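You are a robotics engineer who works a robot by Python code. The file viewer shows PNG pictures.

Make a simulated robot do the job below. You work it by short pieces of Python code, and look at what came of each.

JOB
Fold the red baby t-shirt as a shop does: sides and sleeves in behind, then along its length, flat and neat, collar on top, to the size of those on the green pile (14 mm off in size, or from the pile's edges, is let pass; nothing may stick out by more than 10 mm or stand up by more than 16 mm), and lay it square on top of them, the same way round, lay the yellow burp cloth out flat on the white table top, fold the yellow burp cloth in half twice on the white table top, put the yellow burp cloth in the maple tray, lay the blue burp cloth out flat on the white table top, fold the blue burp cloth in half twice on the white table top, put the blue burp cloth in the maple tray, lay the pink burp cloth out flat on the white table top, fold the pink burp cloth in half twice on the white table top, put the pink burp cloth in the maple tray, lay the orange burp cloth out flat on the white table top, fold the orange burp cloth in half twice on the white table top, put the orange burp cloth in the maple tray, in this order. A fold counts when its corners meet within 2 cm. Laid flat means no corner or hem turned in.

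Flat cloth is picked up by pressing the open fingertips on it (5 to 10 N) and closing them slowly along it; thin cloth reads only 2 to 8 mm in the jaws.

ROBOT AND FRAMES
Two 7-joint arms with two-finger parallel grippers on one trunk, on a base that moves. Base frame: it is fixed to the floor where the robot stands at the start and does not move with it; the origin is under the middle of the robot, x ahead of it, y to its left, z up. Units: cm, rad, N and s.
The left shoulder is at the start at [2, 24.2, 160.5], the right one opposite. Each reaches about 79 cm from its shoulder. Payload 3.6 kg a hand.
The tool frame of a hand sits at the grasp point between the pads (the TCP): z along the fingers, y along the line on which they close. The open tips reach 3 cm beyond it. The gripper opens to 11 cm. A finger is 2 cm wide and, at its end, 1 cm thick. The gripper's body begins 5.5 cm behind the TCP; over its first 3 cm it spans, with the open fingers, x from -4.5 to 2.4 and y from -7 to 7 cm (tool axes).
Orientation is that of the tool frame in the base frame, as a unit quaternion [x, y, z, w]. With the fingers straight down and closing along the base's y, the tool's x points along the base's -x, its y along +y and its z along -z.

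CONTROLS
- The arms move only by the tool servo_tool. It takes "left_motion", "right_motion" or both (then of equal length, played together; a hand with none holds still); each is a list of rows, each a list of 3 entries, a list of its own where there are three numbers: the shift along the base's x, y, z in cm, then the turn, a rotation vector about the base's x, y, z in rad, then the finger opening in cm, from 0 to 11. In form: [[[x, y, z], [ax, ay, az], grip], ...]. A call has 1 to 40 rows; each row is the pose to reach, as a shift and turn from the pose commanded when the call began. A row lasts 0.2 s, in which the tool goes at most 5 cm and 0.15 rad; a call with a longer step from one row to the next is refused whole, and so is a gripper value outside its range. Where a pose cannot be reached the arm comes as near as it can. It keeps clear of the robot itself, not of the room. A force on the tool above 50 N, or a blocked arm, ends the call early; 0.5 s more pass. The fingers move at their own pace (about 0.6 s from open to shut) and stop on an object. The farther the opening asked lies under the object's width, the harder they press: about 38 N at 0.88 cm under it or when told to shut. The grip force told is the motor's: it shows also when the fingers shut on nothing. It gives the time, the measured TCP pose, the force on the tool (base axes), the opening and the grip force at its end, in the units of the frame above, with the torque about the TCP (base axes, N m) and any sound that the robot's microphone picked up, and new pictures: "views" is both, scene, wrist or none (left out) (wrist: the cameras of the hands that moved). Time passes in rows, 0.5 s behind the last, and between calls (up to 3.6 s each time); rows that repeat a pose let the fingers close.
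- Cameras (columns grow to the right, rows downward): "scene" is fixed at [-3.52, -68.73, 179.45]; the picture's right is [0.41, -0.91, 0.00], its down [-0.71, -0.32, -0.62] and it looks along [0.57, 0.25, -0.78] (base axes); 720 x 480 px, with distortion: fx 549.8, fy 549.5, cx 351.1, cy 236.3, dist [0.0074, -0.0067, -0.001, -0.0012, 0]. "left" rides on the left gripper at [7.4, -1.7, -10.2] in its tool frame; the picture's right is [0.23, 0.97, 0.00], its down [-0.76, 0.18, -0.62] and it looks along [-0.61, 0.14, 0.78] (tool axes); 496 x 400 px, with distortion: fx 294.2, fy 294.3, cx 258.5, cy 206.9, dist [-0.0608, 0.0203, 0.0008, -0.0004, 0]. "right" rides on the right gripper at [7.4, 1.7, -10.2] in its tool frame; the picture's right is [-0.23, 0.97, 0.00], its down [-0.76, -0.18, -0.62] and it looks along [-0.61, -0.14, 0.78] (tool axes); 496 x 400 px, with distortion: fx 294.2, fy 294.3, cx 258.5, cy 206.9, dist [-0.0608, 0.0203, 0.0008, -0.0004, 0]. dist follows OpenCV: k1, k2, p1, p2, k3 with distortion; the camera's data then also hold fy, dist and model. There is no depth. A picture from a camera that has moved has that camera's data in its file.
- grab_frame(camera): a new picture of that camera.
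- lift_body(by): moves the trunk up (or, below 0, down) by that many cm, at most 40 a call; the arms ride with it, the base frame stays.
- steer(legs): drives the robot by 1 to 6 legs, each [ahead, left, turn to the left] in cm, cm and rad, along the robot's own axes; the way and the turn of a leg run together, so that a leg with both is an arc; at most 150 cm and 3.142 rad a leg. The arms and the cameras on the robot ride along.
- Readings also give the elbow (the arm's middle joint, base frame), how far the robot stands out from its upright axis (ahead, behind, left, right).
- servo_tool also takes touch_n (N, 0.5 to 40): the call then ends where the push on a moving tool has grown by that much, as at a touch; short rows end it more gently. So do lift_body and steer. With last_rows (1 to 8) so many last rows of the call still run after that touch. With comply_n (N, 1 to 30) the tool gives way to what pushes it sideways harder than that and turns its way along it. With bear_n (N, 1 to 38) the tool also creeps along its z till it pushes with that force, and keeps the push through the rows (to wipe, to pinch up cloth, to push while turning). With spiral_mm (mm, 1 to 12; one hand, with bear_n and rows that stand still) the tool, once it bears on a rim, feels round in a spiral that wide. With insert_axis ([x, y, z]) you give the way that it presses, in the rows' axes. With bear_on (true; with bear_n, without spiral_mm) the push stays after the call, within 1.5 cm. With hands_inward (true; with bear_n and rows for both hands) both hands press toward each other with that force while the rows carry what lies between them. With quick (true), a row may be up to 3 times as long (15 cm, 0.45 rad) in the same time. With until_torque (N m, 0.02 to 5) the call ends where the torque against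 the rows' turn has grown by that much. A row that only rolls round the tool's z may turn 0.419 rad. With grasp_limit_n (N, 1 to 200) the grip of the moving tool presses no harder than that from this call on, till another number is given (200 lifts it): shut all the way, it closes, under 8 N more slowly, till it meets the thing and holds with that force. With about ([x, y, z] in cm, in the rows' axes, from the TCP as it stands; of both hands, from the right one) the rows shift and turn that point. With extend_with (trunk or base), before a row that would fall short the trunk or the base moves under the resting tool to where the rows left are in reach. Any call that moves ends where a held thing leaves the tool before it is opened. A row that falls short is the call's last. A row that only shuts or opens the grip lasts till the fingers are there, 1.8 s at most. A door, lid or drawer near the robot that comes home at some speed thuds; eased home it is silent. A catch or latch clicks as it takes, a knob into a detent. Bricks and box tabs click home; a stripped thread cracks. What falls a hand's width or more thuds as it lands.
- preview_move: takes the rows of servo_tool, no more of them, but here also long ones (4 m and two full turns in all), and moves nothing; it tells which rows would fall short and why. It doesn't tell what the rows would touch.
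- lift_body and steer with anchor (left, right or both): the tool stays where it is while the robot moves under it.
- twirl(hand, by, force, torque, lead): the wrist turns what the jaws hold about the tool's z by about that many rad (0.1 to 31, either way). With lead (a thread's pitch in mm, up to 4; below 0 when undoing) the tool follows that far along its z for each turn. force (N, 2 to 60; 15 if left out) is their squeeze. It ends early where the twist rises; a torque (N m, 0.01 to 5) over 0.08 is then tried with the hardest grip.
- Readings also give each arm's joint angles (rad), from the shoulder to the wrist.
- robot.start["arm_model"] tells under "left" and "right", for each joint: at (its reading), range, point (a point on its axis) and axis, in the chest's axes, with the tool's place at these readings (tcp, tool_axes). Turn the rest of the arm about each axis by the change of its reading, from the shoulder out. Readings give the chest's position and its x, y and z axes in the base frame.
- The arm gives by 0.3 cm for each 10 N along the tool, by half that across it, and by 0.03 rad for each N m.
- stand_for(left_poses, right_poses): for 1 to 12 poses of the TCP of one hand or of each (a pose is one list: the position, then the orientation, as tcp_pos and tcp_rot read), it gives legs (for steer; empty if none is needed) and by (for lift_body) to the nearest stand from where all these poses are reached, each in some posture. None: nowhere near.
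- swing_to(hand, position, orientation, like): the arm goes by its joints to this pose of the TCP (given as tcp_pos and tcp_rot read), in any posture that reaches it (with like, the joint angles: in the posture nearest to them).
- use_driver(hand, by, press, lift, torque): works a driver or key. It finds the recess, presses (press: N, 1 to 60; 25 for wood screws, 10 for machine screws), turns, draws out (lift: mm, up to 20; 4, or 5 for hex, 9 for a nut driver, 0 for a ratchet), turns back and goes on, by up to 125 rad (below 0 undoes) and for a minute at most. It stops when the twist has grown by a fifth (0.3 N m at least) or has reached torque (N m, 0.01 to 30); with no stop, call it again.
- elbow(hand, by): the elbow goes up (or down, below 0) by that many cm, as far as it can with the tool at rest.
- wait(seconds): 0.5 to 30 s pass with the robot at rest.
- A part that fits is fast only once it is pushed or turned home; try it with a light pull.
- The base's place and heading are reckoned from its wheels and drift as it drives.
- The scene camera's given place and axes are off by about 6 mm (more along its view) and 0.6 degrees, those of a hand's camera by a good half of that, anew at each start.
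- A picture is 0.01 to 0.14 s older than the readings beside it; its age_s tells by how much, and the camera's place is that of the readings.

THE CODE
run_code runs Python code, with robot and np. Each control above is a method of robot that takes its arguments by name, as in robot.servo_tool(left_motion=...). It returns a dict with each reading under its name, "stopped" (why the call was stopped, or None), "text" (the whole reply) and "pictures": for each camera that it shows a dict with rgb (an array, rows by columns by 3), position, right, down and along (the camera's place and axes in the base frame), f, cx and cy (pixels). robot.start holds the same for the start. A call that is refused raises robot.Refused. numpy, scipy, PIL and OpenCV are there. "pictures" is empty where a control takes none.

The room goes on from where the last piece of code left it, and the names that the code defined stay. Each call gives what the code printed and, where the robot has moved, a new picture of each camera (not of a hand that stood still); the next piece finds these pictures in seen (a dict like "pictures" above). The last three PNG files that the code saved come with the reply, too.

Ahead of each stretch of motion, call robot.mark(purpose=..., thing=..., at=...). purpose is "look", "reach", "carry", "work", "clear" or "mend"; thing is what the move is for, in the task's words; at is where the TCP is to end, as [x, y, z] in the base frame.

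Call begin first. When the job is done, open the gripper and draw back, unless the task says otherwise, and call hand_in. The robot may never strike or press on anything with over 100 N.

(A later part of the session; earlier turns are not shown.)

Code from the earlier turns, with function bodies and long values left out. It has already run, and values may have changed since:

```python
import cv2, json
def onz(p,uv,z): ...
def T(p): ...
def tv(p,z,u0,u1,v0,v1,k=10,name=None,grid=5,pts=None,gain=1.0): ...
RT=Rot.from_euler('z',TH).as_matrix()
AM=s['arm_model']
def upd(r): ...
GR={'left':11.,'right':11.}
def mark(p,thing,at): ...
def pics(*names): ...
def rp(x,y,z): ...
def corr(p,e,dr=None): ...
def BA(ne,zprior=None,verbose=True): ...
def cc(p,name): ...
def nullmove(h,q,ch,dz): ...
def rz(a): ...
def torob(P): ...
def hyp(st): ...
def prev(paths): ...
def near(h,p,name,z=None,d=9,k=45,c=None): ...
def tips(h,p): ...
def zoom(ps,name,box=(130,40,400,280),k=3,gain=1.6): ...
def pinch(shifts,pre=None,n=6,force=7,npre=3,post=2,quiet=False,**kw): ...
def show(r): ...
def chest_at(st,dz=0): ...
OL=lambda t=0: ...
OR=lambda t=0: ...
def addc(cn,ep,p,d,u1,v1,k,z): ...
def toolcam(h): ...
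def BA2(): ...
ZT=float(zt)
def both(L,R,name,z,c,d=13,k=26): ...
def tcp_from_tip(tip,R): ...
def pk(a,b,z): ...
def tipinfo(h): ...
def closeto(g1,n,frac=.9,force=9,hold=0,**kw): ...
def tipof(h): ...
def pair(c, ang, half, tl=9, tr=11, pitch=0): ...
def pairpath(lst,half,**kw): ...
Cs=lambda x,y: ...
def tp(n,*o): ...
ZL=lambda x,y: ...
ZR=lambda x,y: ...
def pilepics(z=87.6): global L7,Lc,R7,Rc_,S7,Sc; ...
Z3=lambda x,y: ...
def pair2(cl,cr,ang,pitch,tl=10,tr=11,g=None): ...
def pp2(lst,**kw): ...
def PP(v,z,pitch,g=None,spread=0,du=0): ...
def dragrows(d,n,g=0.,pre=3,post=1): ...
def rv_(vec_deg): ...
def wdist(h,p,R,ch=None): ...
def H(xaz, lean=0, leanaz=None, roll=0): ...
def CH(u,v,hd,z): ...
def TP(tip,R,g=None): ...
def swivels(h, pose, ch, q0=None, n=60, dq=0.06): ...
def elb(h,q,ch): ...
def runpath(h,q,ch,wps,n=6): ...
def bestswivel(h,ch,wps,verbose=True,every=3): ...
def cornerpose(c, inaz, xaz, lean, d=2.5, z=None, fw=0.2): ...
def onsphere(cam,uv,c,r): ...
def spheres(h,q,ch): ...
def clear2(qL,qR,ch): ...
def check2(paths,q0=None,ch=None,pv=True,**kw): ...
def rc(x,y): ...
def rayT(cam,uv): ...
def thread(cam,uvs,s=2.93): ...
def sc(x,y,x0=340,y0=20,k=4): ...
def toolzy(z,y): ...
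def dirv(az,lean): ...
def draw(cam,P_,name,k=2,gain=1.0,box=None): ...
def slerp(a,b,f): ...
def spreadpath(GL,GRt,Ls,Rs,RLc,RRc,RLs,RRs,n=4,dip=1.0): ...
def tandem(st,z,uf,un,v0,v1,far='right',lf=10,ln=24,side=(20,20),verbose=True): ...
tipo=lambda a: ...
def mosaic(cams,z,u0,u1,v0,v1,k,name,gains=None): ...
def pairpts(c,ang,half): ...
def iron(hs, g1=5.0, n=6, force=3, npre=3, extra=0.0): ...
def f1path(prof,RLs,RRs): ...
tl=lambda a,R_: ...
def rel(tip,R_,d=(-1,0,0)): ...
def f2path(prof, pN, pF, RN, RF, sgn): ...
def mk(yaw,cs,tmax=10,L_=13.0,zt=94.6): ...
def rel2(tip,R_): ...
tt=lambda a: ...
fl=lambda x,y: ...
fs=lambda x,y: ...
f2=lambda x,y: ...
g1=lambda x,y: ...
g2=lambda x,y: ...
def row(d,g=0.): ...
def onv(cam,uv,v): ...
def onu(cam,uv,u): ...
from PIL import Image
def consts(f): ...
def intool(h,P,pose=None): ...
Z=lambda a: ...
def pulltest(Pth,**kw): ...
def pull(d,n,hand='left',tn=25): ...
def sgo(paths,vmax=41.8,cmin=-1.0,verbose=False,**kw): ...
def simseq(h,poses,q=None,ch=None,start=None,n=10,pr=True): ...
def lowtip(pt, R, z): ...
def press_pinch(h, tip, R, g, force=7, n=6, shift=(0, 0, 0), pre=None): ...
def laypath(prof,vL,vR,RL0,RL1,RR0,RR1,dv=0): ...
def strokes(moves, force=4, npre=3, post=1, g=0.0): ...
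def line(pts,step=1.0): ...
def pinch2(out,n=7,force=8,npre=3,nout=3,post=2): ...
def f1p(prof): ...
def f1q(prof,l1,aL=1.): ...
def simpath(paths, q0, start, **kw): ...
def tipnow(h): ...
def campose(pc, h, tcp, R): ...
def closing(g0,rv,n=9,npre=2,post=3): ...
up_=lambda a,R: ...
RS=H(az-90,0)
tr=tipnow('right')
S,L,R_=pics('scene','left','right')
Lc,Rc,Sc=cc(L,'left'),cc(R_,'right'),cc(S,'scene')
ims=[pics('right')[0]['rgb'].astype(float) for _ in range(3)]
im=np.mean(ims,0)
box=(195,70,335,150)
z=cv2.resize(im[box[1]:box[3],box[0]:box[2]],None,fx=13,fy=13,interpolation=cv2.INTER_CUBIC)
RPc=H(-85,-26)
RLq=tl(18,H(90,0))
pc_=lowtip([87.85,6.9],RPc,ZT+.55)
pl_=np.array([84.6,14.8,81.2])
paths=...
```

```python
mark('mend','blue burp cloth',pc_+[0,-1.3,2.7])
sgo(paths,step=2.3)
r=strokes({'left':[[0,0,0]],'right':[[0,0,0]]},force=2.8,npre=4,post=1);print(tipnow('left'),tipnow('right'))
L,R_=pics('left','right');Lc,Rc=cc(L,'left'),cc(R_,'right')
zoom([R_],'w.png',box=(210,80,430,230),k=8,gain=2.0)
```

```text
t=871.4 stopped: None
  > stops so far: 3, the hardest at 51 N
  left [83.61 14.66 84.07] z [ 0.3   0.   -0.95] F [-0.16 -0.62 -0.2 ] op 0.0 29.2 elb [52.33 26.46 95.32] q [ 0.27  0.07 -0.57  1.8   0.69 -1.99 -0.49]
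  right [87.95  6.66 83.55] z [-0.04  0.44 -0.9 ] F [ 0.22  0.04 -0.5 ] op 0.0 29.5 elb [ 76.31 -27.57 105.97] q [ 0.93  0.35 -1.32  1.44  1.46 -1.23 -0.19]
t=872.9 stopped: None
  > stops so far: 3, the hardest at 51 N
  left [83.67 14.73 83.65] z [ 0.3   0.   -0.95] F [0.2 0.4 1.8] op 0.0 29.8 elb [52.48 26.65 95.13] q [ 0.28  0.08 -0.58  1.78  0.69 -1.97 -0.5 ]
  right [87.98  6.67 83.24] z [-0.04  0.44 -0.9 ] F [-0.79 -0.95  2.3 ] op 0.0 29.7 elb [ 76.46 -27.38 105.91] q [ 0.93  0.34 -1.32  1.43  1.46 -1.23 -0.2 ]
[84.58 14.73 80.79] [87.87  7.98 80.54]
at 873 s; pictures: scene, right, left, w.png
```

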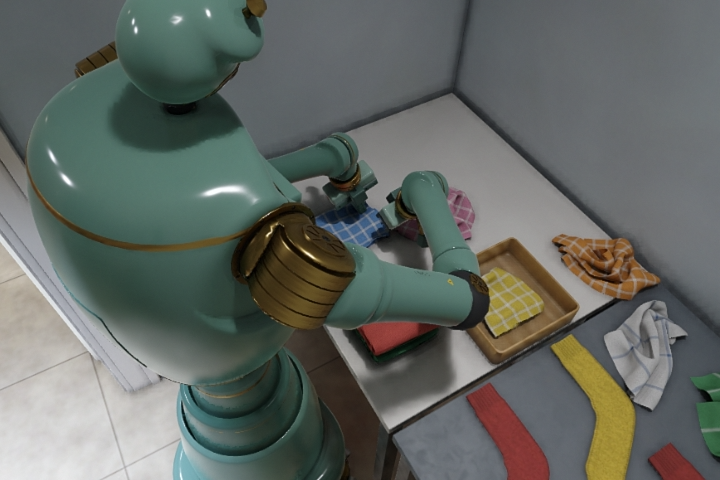

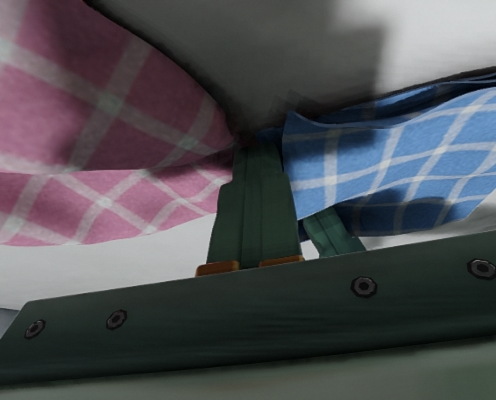

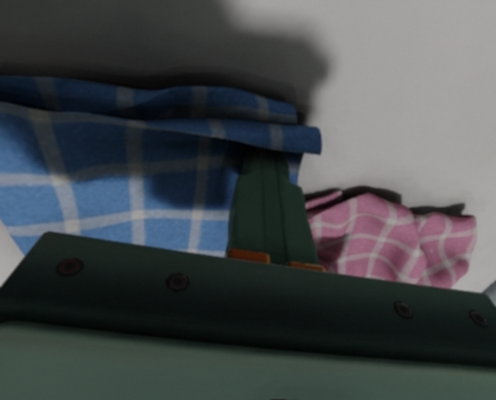

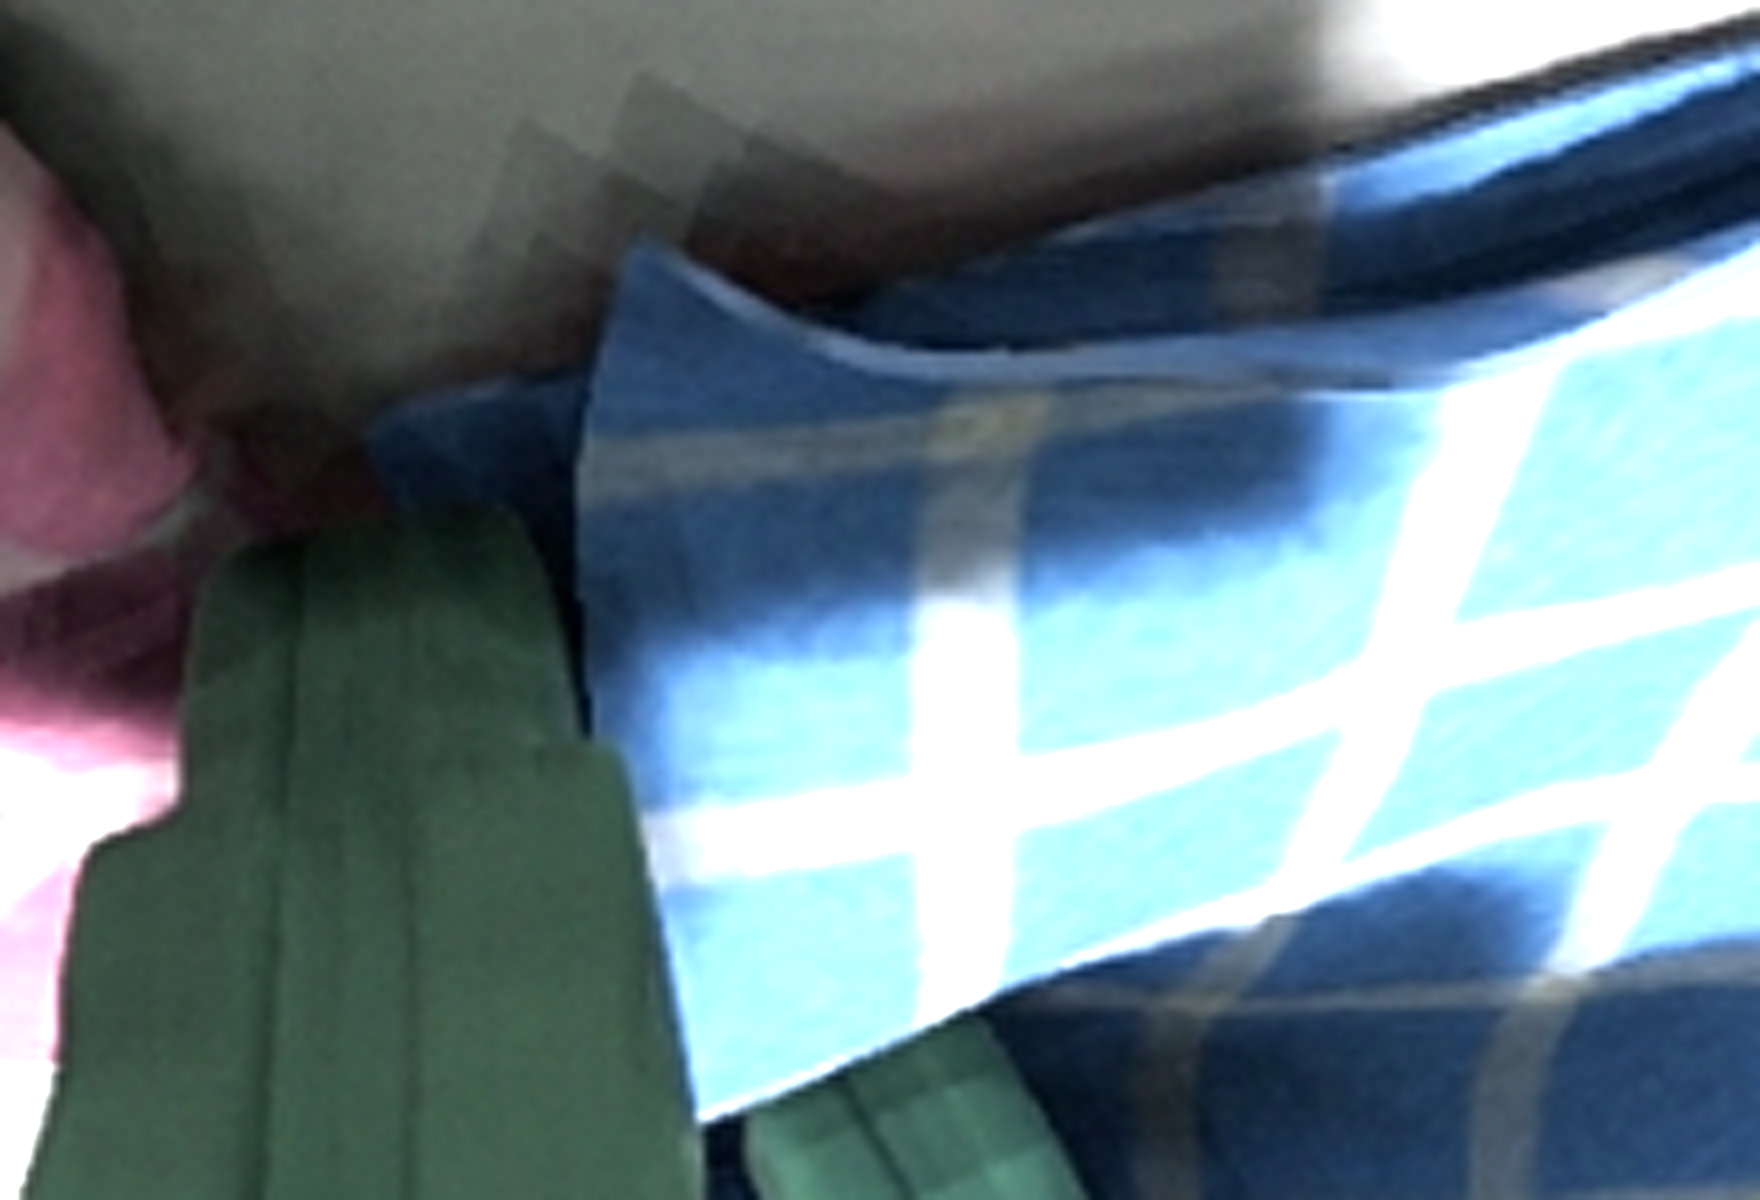

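```python
Rb=R_
r=strokes({'left':line([[.2,1.7]],.3),'right':[[0,0,0]]},force=2.6,npre=1,post=1);print(tipnow('left'),tipnow('right'))
L,R_=pics('left','right');Lc,Rc=cc(L,'left'),cc(R_,'right')
zoom([Rb,R_],'w.png',box=(230,80,430,230),k=4.8,gain=2.0)
```

```text
t=874.8 stopped: None
  > stops so far: 3, the hardest at 51 N
  left [83.88 16.53 83.65] z [ 0.3  -0.   -0.95] F [-0.57 -1.42  1.8 ] op 0.0 29.2 elb [52.1  27.8  95.26] q [ 0.28  0.11 -0.55  1.79  0.71 -1.96 -0.52]
  right [87.94  6.7  83.24] z [-0.04  0.44 -0.9 ] F [-0.72  0.47  2.9 ] op 0.0 29.3 elb [ 76.46 -27.38 105.91] q [ 0.93  0.34 -1.32  1.43  1.46 -1.23 -0.2 ]
[84.79 16.53 80.79] [87.83  8.01 80.55]
at 875 s; pictures: scene, left, w.png
```

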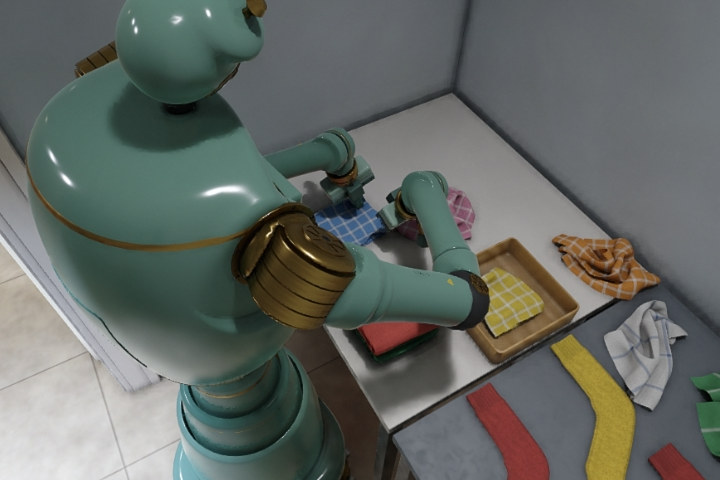

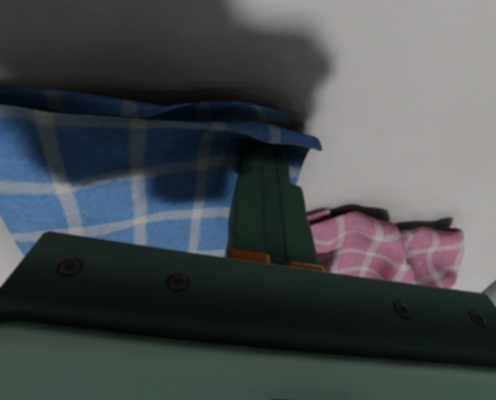

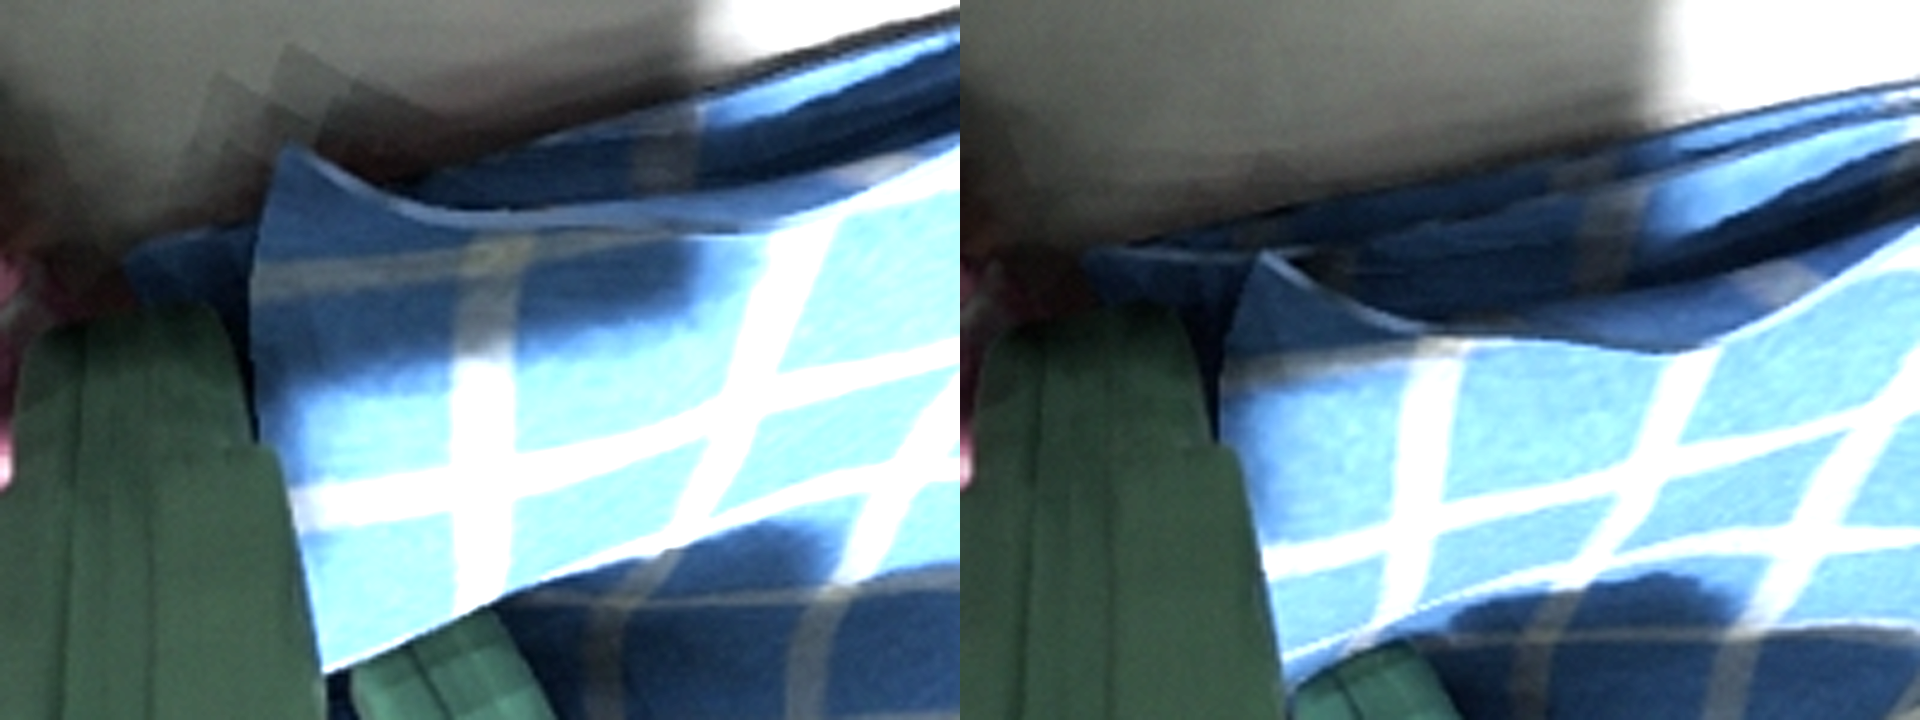

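```python
tr=tipnow('right');tl_=tipnow('left')
mark('clear','blue burp cloth',[85.5,4,86.5])
sgo({'left':[TP(tl_+[-.3,0,1.8],RLq,0),TP([82,19,85.5],RLq,0),TP([76,24,89],RLq,0)],'right':[TP(tr,RPc,0),TP(tr+[.2,-.6,1.6],RPc,1.5),TP([86,6.5,84],H(-83,-20),6.5)]},step=2.5)
Rp=Rc;S,L,R_=pics('scene','left','right');Lc,Rc,Sc=cc(L,'left'),cc(R_,'right'),cc(S,'scene')
ims=[pics('right')[0]['rgb'].astype(float) for _ in range(3)];im=np.mean(ims,0);box=(190,70,340,160)
z=cv2.resize(im[box[1]:box[3],box[0]:box[2]],None,fx=12,fy=12,interpolation=cv2.INTER_CUBIC)
Image.fromarray((255*np.clip(z/170,0,1)**.5).astype(np.uint8)).save('w.png')
```

```text
t=877.0 stopped: None
  > stops so far: 3, the hardest at 51 N
  left [75.04 24.16 91.68] z [ 0.32 -0.   -0.95] F [0.3 0.1 0. ] op 0.0 29.4 elb [44.85 28.76 94.6 ] q [ 0.04  0.16 -0.26  2.32  1.06 -2.46 -0.44]
  right [86.15  5.55 86.89] z [-0.04  0.34 -0.94] F [-0.48  0.64  0.  ] op 6.53 0.1 elb [ 77.36 -28.09 107.79] q [ 1.01  0.39 -1.37  1.6   1.5  -1.41  0.01]
at 877 s; pictures: scene, right, left, w.png
```

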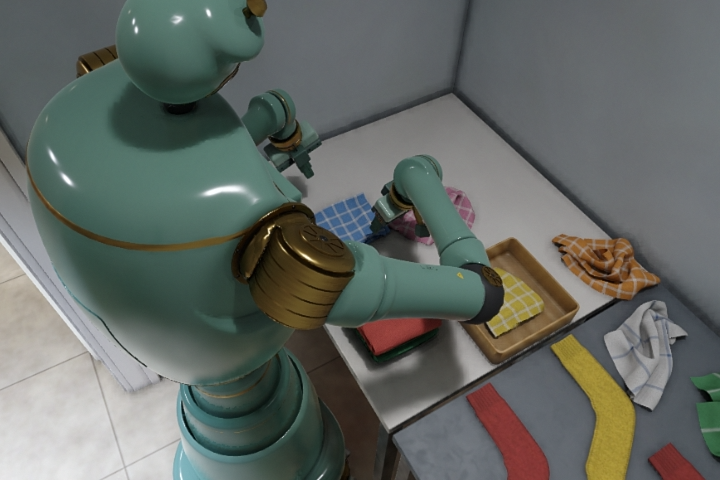

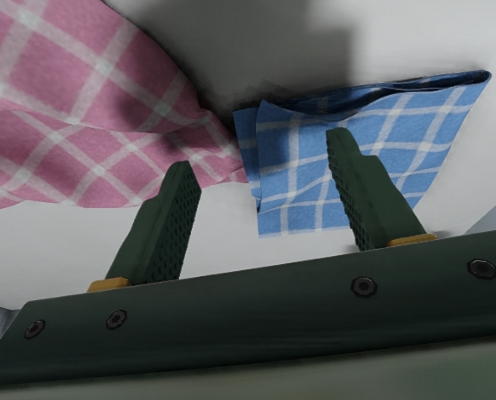

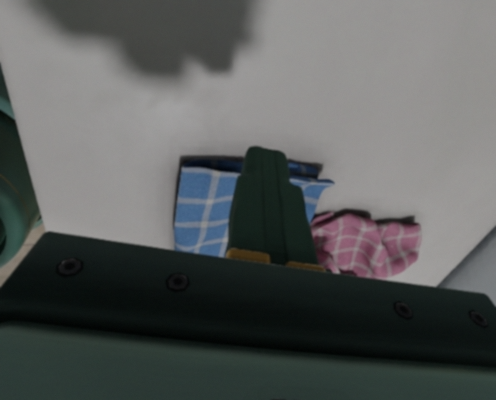

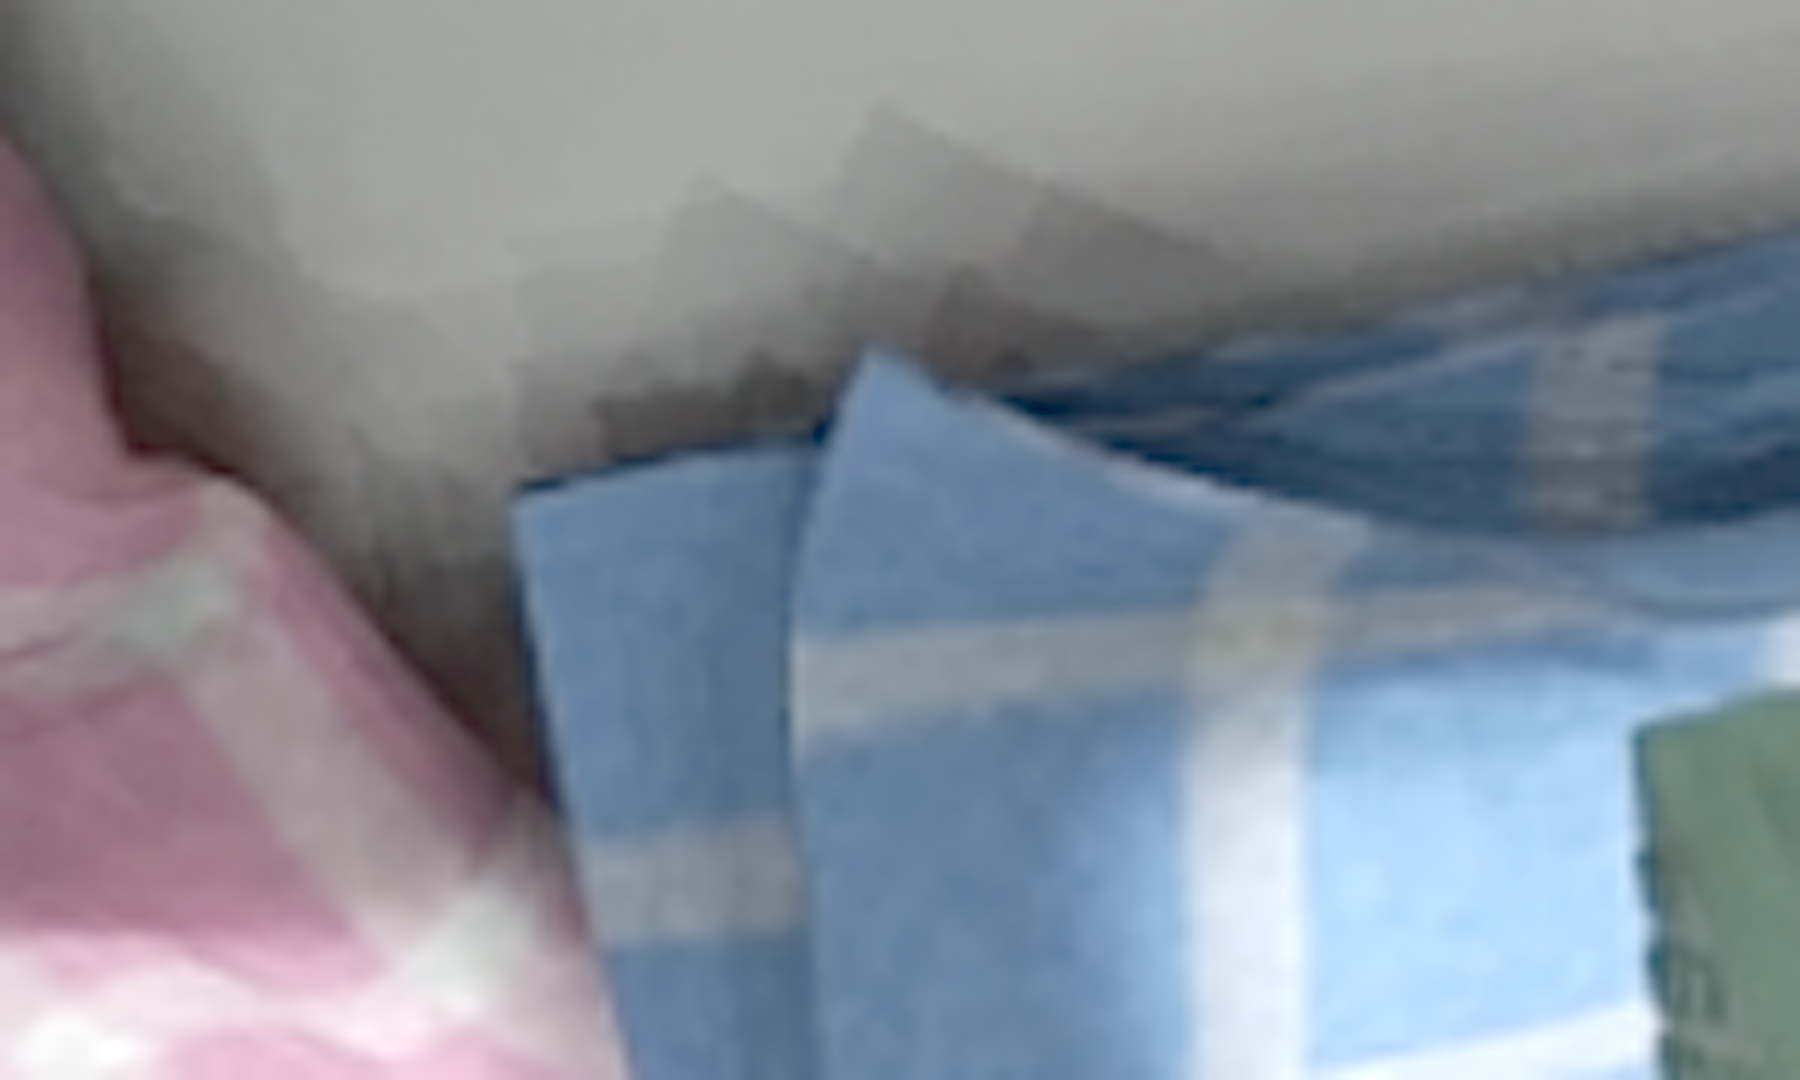

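```python
for n,uv in[('B',(263,99)),('C',(232.6,112))]: print(n,[T(onz(Rc,[uv],z)).round(2).tolist() for z in(80.1,80.5,80.9,81.3)])
print(T(Rc['position']))
tv(Rc,ZT+.7,70,92,-2,20,45,'m3.png',grid=1,gain=1.4);
S2=cc(seen['scene'],'scene') if 'dist' in seen['scene'] else Sc
print([T(onz(Sc,[uv],82.5)).round(1).tolist() for uv in[(461.5,292.5),(496.5,268.5),(543.5,305),(496.5,336)]])
```

```text
B [[85.31, 5.87, 80.1], [85.31, 5.56, 80.5], [85.32, 5.24, 80.9], [85.33, 4.93, 81.3]]
C [[87.11, 6.5, 80.1], [87.07, 6.16, 80.5], [87.02, 5.83, 80.9], [86.97, 5.5, 81.3]]
[85.54 -4.76 93.62]
[[89.7, -16.4, 82.5], [100.0, -15.3, 82.5], [102.4, -27.3, 82.5], [89.5, -28.0, 82.5]]
at 877 s; pictures: m3.png
```

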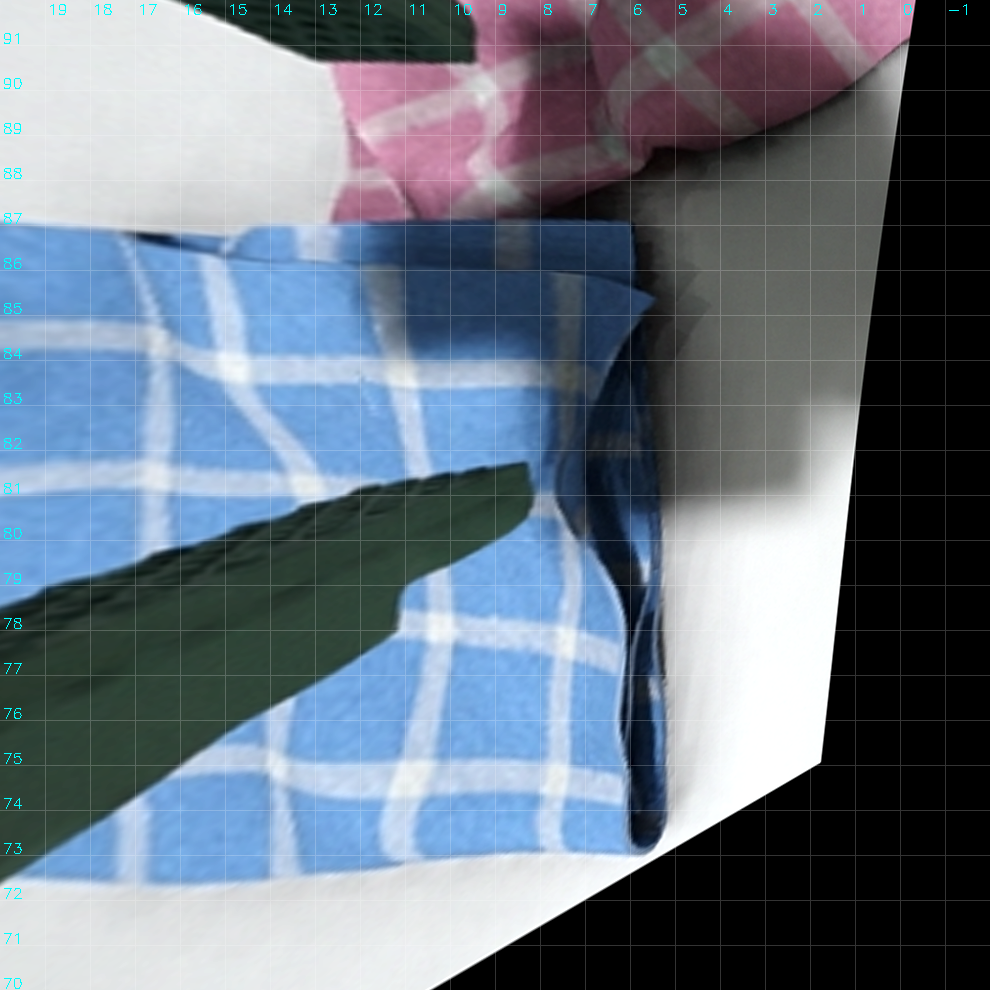

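```python
far=np.array([86.85,6.75]);near_=np.array([77.3,6.35]);dv=(far-near_)/np.linalg.norm(far-near_);g0=float(np.linalg.norm(far-near_)-1);ctr=(far+near_)/2
RS=rv_([0,-1.2,0])*H(np.degrees(np.arctan2(dv[1],dv[0]))-90,0)
p_,R__,_=TP([*ctr,ZT+.6],RS,g0);M=RT.T@RS.as_matrix();print(g0,[(p_+M@[0,y,3]).round(2) for y in(g0/2+.5,-g0/2-.5)])
```

```text
8.558373292563957 [array([77.3 ,  6.35, 80.44]), array([86.85,  6.75, 80.64])]
at 877 s; pictures: none, as the robot has not moved
```

```python
RS=rv_([0,1.2,0])*H(np.degrees(np.arctan2(dv[1],dv[0]))-90,0)
mark('mend','blue burp cloth',[*ctr,83.4])
sgo({'right':[TP([*(ctr+[.8,0]),83.3],slerp(H(-83,-20),RS,.8),g0),TP([*ctr,82],RS,g0),TP([*ctr,ZT+.6],RS,g0)]},step=1.8,quiet=True)
rw=[row([0,0,0],g0)]*3+[row([*(-dv*.7*f),0],g0-1.4*f) for f in np.linspace(.25,1,4)];rw+=[rw[-1]]*2
r=upd(robot.servo_tool(right_motion=rw,bear_n=5,views='none'));GR['right']=g0-1.4;show(r)
Ra,=pics('right');tr=tipnow('right')
mark('clear','blue burp cloth',[83,6,87])
sgo({'right':[TP(tr+[0,0,1.3],RS,g0-1.4),TP([83.5,7.5,84],H(-85,-15),7.2)]},step=1.8)
S,R_=pics('scene','right');Rc,Sc=cc(R_,'right'),cc(S,'scene')
zoom([Ra,R_],'w.png',box=(130,60,330,200),k=4.8,gain=1.9)
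```

```text
t=880.6 stopped: None
  > stops so far: 3, the hardest at 51 N
  left [75.3  24.26 91.79] z [ 0.32 -0.   -0.95] F [ 0.56 -0.08  0.5 ] op 0.0 29.0 elb [45.04 28.72 94.53] q [ 0.04  0.15 -0.26  2.32  1.07 -2.47 -0.44]
  right [81.44  6.56 83.27] z [-0.02  0.   -1.  ] F [2.36 0.5  4.9 ] op 7.12 0.1 elb [ 78.42 -21.72 108.36] q [ 1.07  0.18 -1.58  1.5   1.54 -1.71  0.44]
t=882.2 stopped: None
  > stops so far: 3, the hardest at 51 N
  left [75.3  24.27 91.79] z [ 0.32 -0.   -0.95] F [-0.3 -0.1 -0.7] op 0.0 29.8 elb [45.04 28.72 94.53] q [ 0.04  0.15 -0.26  2.32  1.07 -2.47 -0.44]
  right [83.45  6.82 86.93] z [-0.02  0.25 -0.97] F [0.42 0.44 0.8 ] op 7.13 0.0 elb [ 78.36 -26.1  108.11] q [ 1.04  0.33 -1.45  1.64  1.48 -1.51  0.23]
at 882 s; pictures: scene, right, w.png
```

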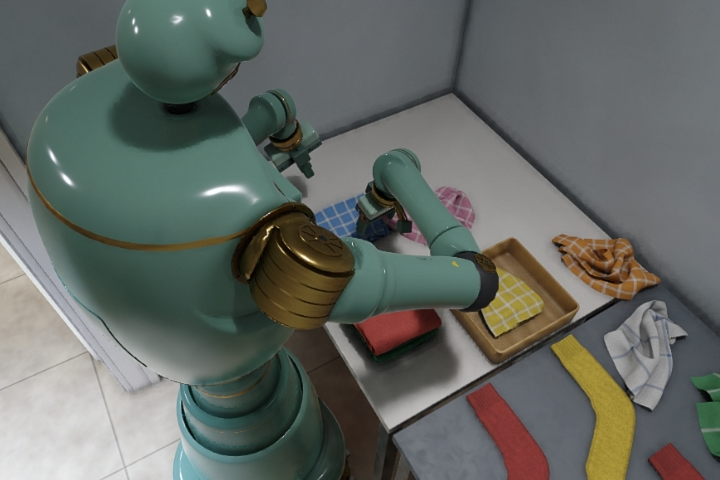

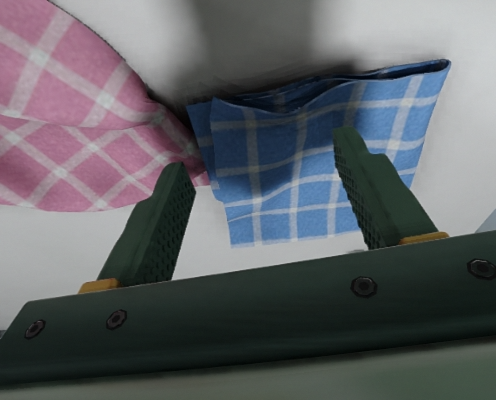

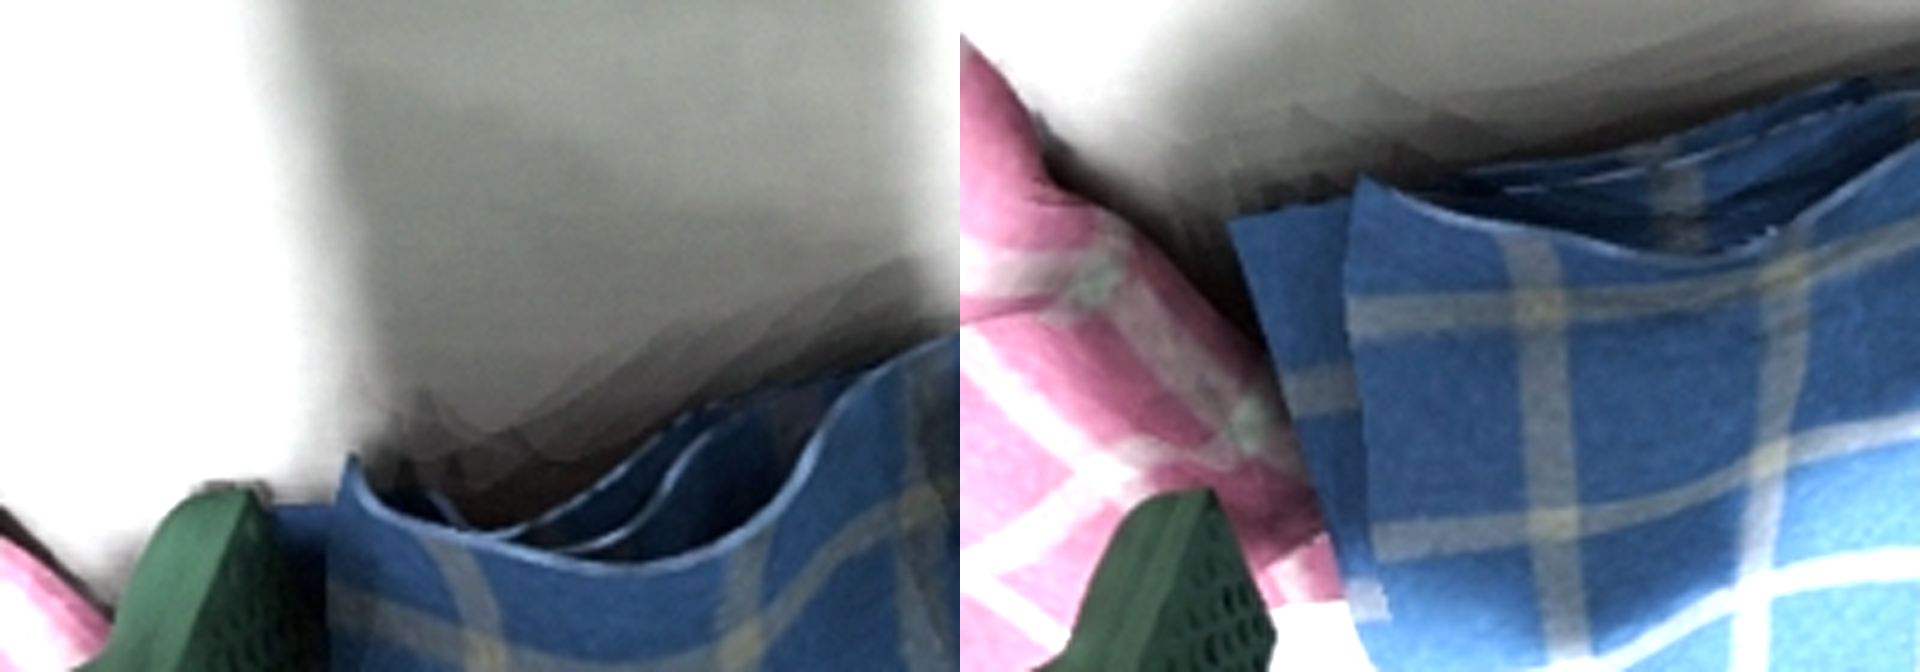

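```python
ims=[pics('right')[0]['rgb'].astype(float) for _ in range(3)];im=np.mean(ims,0);box=(170,75,320,135)
z=cv2.resize(im[box[1]:box[3],box[0]:box[2]],None,fx=12,fy=12,interpolation=cv2.INTER_CUBIC)
Image.fromarray((255*np.clip(z/150,0,1)**.45).astype(np.uint8)).save('w.png')
for n,uv in[('B',(214.2,96.5)),('C',(186.2,105.8))]: print(n,[T(onz(Rc,[uv],z)).round(2).tolist() for z in(80.1,80.5,80.9,81.3)])
```

```text
B [[85.38, 5.87, 80.1], [85.31, 5.63, 80.5], [85.23, 5.39, 80.9], [85.16, 5.15, 81.3]]
C [[87.04, 6.16, 80.1], [86.92, 5.91, 80.5], [86.8, 5.66, 80.9], [86.67, 5.41, 81.3]]
at 882 s; pictures: w.png
```

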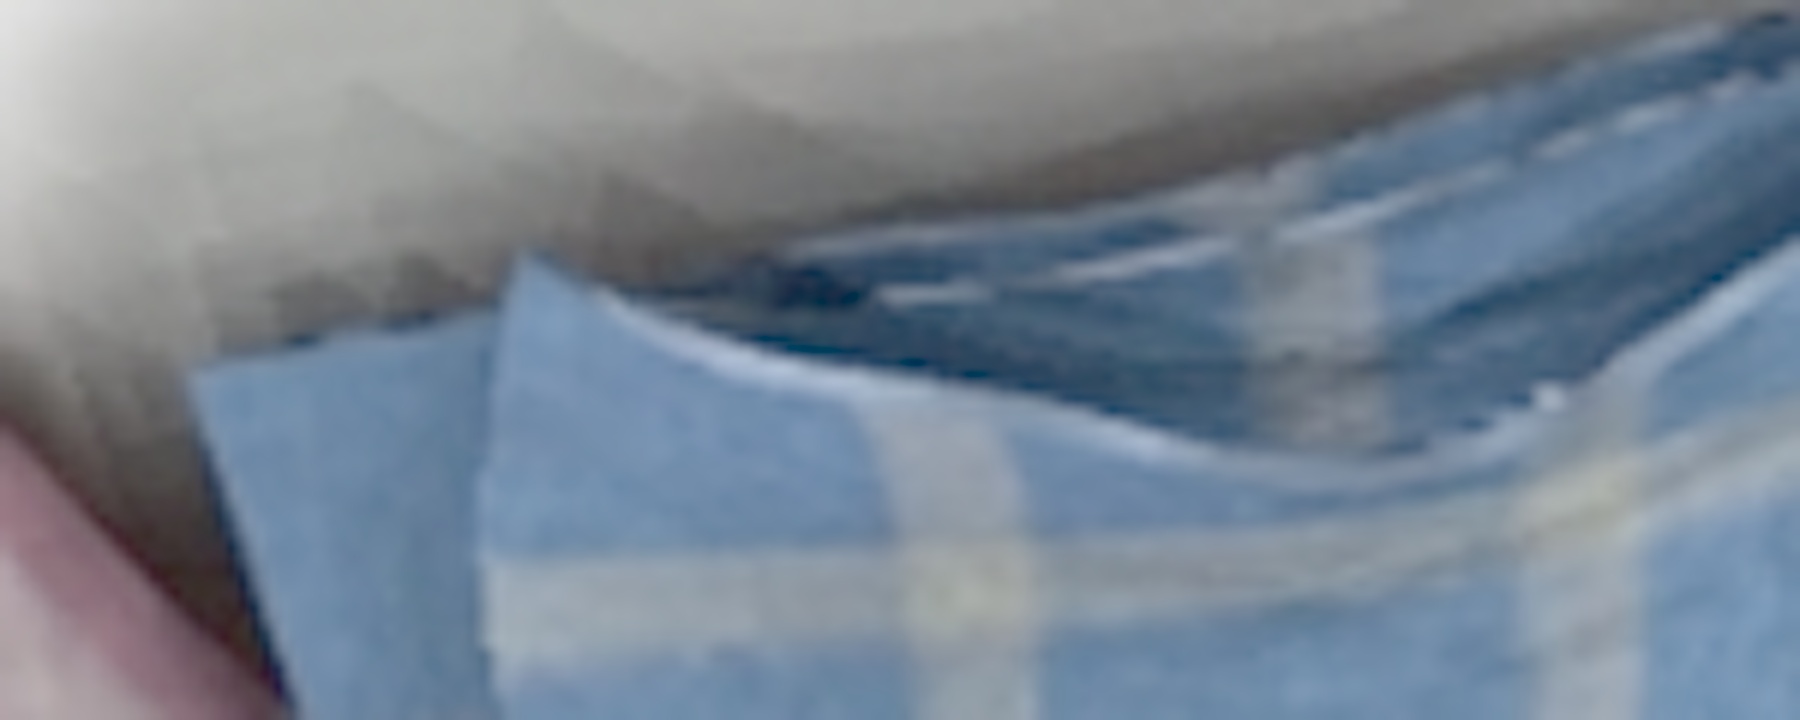

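```python
print(np.array(AM['right']['range']).round(2).tolist())
for nm,y0,y1 in[('ccw',-90,90),('cw',90,-90)]:
    print(nm)
    ys=np.linspace(y0,y1,5)
    P=[TP([73.5,12.3,84],H(-90+(y0+90)*.5,0),4),TP([73.5,12.3,81],H(ys[0],0),4),TP([80,11,97],H(ys[1],0),0),TP([88,0,101],H(ys[2],0),0),TP([90,-16,101],H(ys[3],0),0),TP([91,-21,96],H(ys[4],0),0),TP([103,-21,83],H(ys[4],0),0)]
    simseq('right',P)
```

```text
[[-1.15, 2.97], [-0.4, 2.57], [-2.57, 2.57], [0.03, 2.51], [-2.86, 2.86], [-2.86, 2.86], [-3.0, 3.0]]
ccw
   r [73.5 12.3 87. ] q [ 1.11  0.01 -1.65  1.61  1.6  -1.84  0.82] elb [ 78. -16. 109.] maxv 17.1 marg 0.41 q4min 1.61 err 0.0
   r [73.5 12.3 84. ] q [ 1.05 -0.   -1.67  1.54  1.51 -1.78  0.75] elb [ 77. -16. 107.] maxv 17.1 marg 0.40 q4min 1.54 err 0.0
   r [ 80.  11. 100.] q [ 1.37  0.08 -1.47  1.67  1.98 -2.06  0.07] elb [ 82. -18. 117.] maxv 18.7 marg 0.41 q4min 1.57 err 0.0
   r [ 88.   0. 104.] q [ 1.33  0.39 -1.24  1.76  2.13 -2.29 -0.86] elb [ 82. -28. 117.] maxv 17.7 marg 0.52 q4min 1.69 err 0.0
   r [ 90. -16. 104.] q [ 1.08  0.78 -0.91  1.95  2.23 -2.48 -1.82] elb [ 76. -40. 114.] maxv 5.9 marg 0.38 q4min 1.79 err 0.0
   r [ 91. -21.  99.] q [ 0.73  0.72 -0.55  1.9   2.12 -2.66 -2.74] elb [ 72. -40. 107.] maxv -8.9 marg 0.20 q4min 1.90 err 0.0
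   r [103. -21.  86.] q [ 0.94  0.5  -0.82  1.04  1.45 -1.85 -3.  ] elb [ 77. -32. 108.] maxv -10.4 marg 0.00 q4min 1.04 err 0.0
cw
   r [73.5 12.3 87. ] q [ 1.13  0.   -1.67  1.61  1.6  -1.81 -0.75] elb [ 78. -16. 109.] maxv 19.8 marg 0.41 q4min 1.61 err 0.0
   r [73.5 12.3 84. ] q [ 1.07 -0.   -1.69  1.54  1.52 -1.75 -2.39] elb [ 77. -16. 108.] maxv 22.9 marg 0.40 q4min 1.54 err 0.0
   r [ 80.  11. 100.] q [ 1.47  0.08 -1.57  1.67  1.99 -1.92 -1.56] elb [ 82. -18. 119.] maxv 22.6 marg 0.41 q4min 1.57 err 0.0
   r [ 88.   0. 104.] q [ 1.62  0.43 -1.6   1.76  2.11 -1.86 -1.05] elb [ 83. -28. 124.] maxv 16.4 marg 0.52 q4min 1.69 err 0.0
   r [ 90. -16. 104.] q [ 1.69  0.9  -1.69  1.95  2.1  -1.78 -0.59] elb [ 77. -42. 126.] maxv 6.1 marg 0.57 q4min 1.79 err 0.0
   r [ 91. -21.  99.] q [ 1.64  1.   -1.78  1.9   1.96 -1.62 -0.01] elb [ 75. -44. 124.] maxv -9.0 marg 0.57 q4min 1.90 err 0.0
   r [103. -21.  86.] q [ 1.34  0.61 -1.71  1.04  1.89 -1.37 -0.55] elb [ 80. -34. 117.] maxv -16.2 marg 0.68 q4min 1.04 err 0.0
at 882 s; pictures: none, as the robot has not moved
```

```python
gx=73.5;gy=12.4
RG=rv_([0,-4,0])*H(92,0)
M=RT.T@RG.as_matrix();p_,_,_=TP([gx,gy,81],RG,3.9);print([(p_+M@[0,y,3]).round(2) for y in(2.45,-2.45)])
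RG=rv_([0,4,0])*H(92,0)
M=RT.T@RG.as_matrix();p_,_,_=TP([gx,gy,81],RG,3.9);print([(p_+M@[0,y,3]).round(2) for y in(2.45,-2.45)])
for nm,pl in [('a',[TP([80,29,95],H(120,15,20),0),TP([86,31,103],H(150,25,20),2),TP([88,31,106],H(150,25,20),3)]),
              ('b',[TP([73,29,94],H(130,20,30),0),TP([70,32,98],H(160,30,30),2),TP([70,32,100],H(170,30,30),3)]),
              ('c',[TP([78,30,92],H(130,25,20),0),TP([84,33,95],H(160,35,20),2),TP([85,33,96],H(170,35,20),3)])]:
    print(nm)
    check2({'left':pl,'right':[TP([79,8,88],H(-30,0),5),TP([75,11,87],H(40,0),4.2),TP([gx,gy,84],RG,3.9)]},step=4)
```

```text
[array([75.94, 12.49, 81.17]), array([71.06, 12.31, 80.83])]
[array([75.94, 12.49, 80.83]), array([71.06, 12.31, 81.17])]
a
27 rows: every row is in reach
  left q_end [ 0.73 -0.4   0.25  2.09  0.64 -2.86  0.07] elb [ 65.4  16.3 103.9] | arm max v 38.6, elbow min z 94.4, q2min -0.40 q4min 2.09 q6 -2.86..-2.50 err 2.7
  right q_end [ 1.04  0.01 -1.55  1.57  1.63 -1.91 -2.42] elb [ 76.7 -16.5 107.3] | arm max v 23.1, elbow min z 107.3, q2min 0.01 q4min 1.57 q6 -1.94..-1.53 err 0.0
  clearance -0.2 (4, 11) row 26
b
27 rows: left hand would fall short: row 7, 8, 9, 10, 11, 12, 13, 14, 15, 16, 17, 18, 19, 20, 21, 22, 23, 24, 25, 26, 27 (row 7: the arm would meet the robot's body; short by 0.8 cm and 0.087 rad; the last pose is in reach with the trunk moved by 10.0 cm; with extend_with the robot looks for a place from which the rows are in reach)
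  left q_end [ 0.02 -0.39  0.08  2.51  0.71 -2.78  0.29] elb [46.8 13.3 96.4] | arm max v 35.6, elbow min z 94.2, q2min -0.39 q4min 2.32 q6 -2.86..-2.49 err 7.0
  right q_end [ 1.04  0.01 -1.55  1.57  1.63 -1.91 -2.42] elb [ 76.7 -16.5 107.3] | arm max v 23.1, elbow min z 107.3, q2min 0.01 q4min 1.57 q6 -1.94..-1.53 err 0.0
  clearance 3.3 (13, 24) row 26
c
27 rows: every row is in reach
  left q_end [ 0.24 -0.12  0.04  2.24  0.59 -2.2   0.28] elb [52.  22.3 95.3] | arm max v 38.3, elbow min z 94.3, q2min -0.12 q4min 2.24 q6 -2.47..-2.18 err 0.0
  right q_end [ 1.04  0.01 -1.55  1.57  1.63 -1.91 -2.42] elb [ 76.7 -16.5 107.3] | arm max v 23.1, elbow min z 107.3, q2min 0.01 q4min 1.57 q6 -1.94..-1.53 err 0.0
  clearance 2.8 (14, 24) row 23
at 882 s; pictures: scene
```

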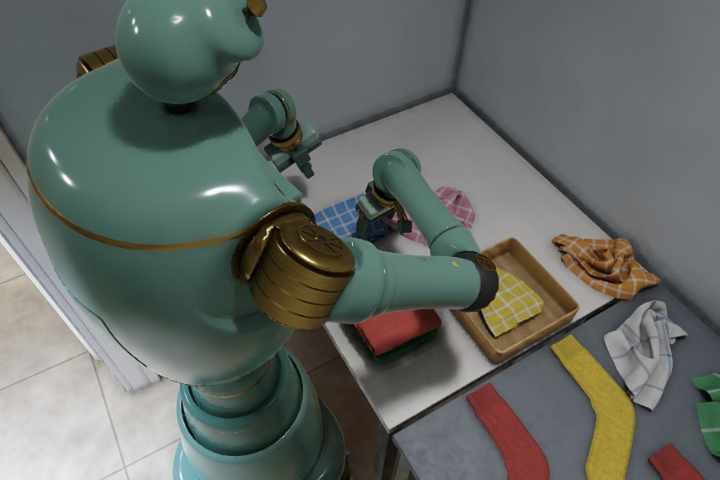

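```python
RG=rv_([0,-4,0])*H(92,0);RPK=H(170,35,10)
pl=[TP([78,30,92],H(130,25,15),0),TP([84,33,94],H(160,33,10),2),TP([86,33.3,95],RPK,3.2)]
pr=[TP([79,8,86.5],H(-30,0),5),TP([75,11,85.5],H(40,0),4.2),TP([gx,gy,83.5],RG,3.9)]
mark('reach','blue burp cloth',[gx,gy,83.6])
check2({'left':pl,'right':pr},step=4,astep=.14)
sgo({'left':pl,'right':pr},step=4,astep=.14)
R_,=pics('right');Rc=cc(R_,'right');tv(Rc,ZT+.8,66,90,0,24,40,'m3.png',grid=1,gain=1.5,pts=[(gx-1.95,gy),(gx+1.95,gy)]);
```

```text
25 rows: every row is in reach
  left q_end [ 0.25 -0.11  0.13  2.2   0.7  -2.15  0.24] elb [52.2 22.8 95.3] | arm max v 39.7, elbow min z 94.3, q2min -0.11 q4min 2.20 q6 -2.47..-2.15 err 0.0
  right q_end [ 1.08 -0.   -1.66  1.63  1.52 -1.88 -2.31] elb [ 77.2 -16.  108.1] | arm max v 23.1, elbow min z 108.1, q2min -0.00 q4min 1.63 q6 -1.90..-1.53 err 0.0
  clearance 4.0 (14, 24) row 21
t=888.2 stopped: None
  > stops so far: 3, the hardest at 51 N
  left [84.18 32.79 97.36] z [ 0.56  0.1  -0.82] F [ 0.44 -0.42  0.3 ] op 3.22 0.1 elb [52.14 22.46 95.37] q [ 0.24 -0.11  0.12  2.21  0.69 -2.15  0.23]
  right [73.4  12.24 86.43] z [ 0.07 -0.   -1.  ] F [ 0.82 -0.27 -0.4 ] op 3.93 0.0 elb [ 76.76 -15.87 107.96] q [ 1.08 -0.   -1.66  1.63  1.52 -1.88 -2.32]
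at 888 s; pictures: scene, right, left, m3.png
```

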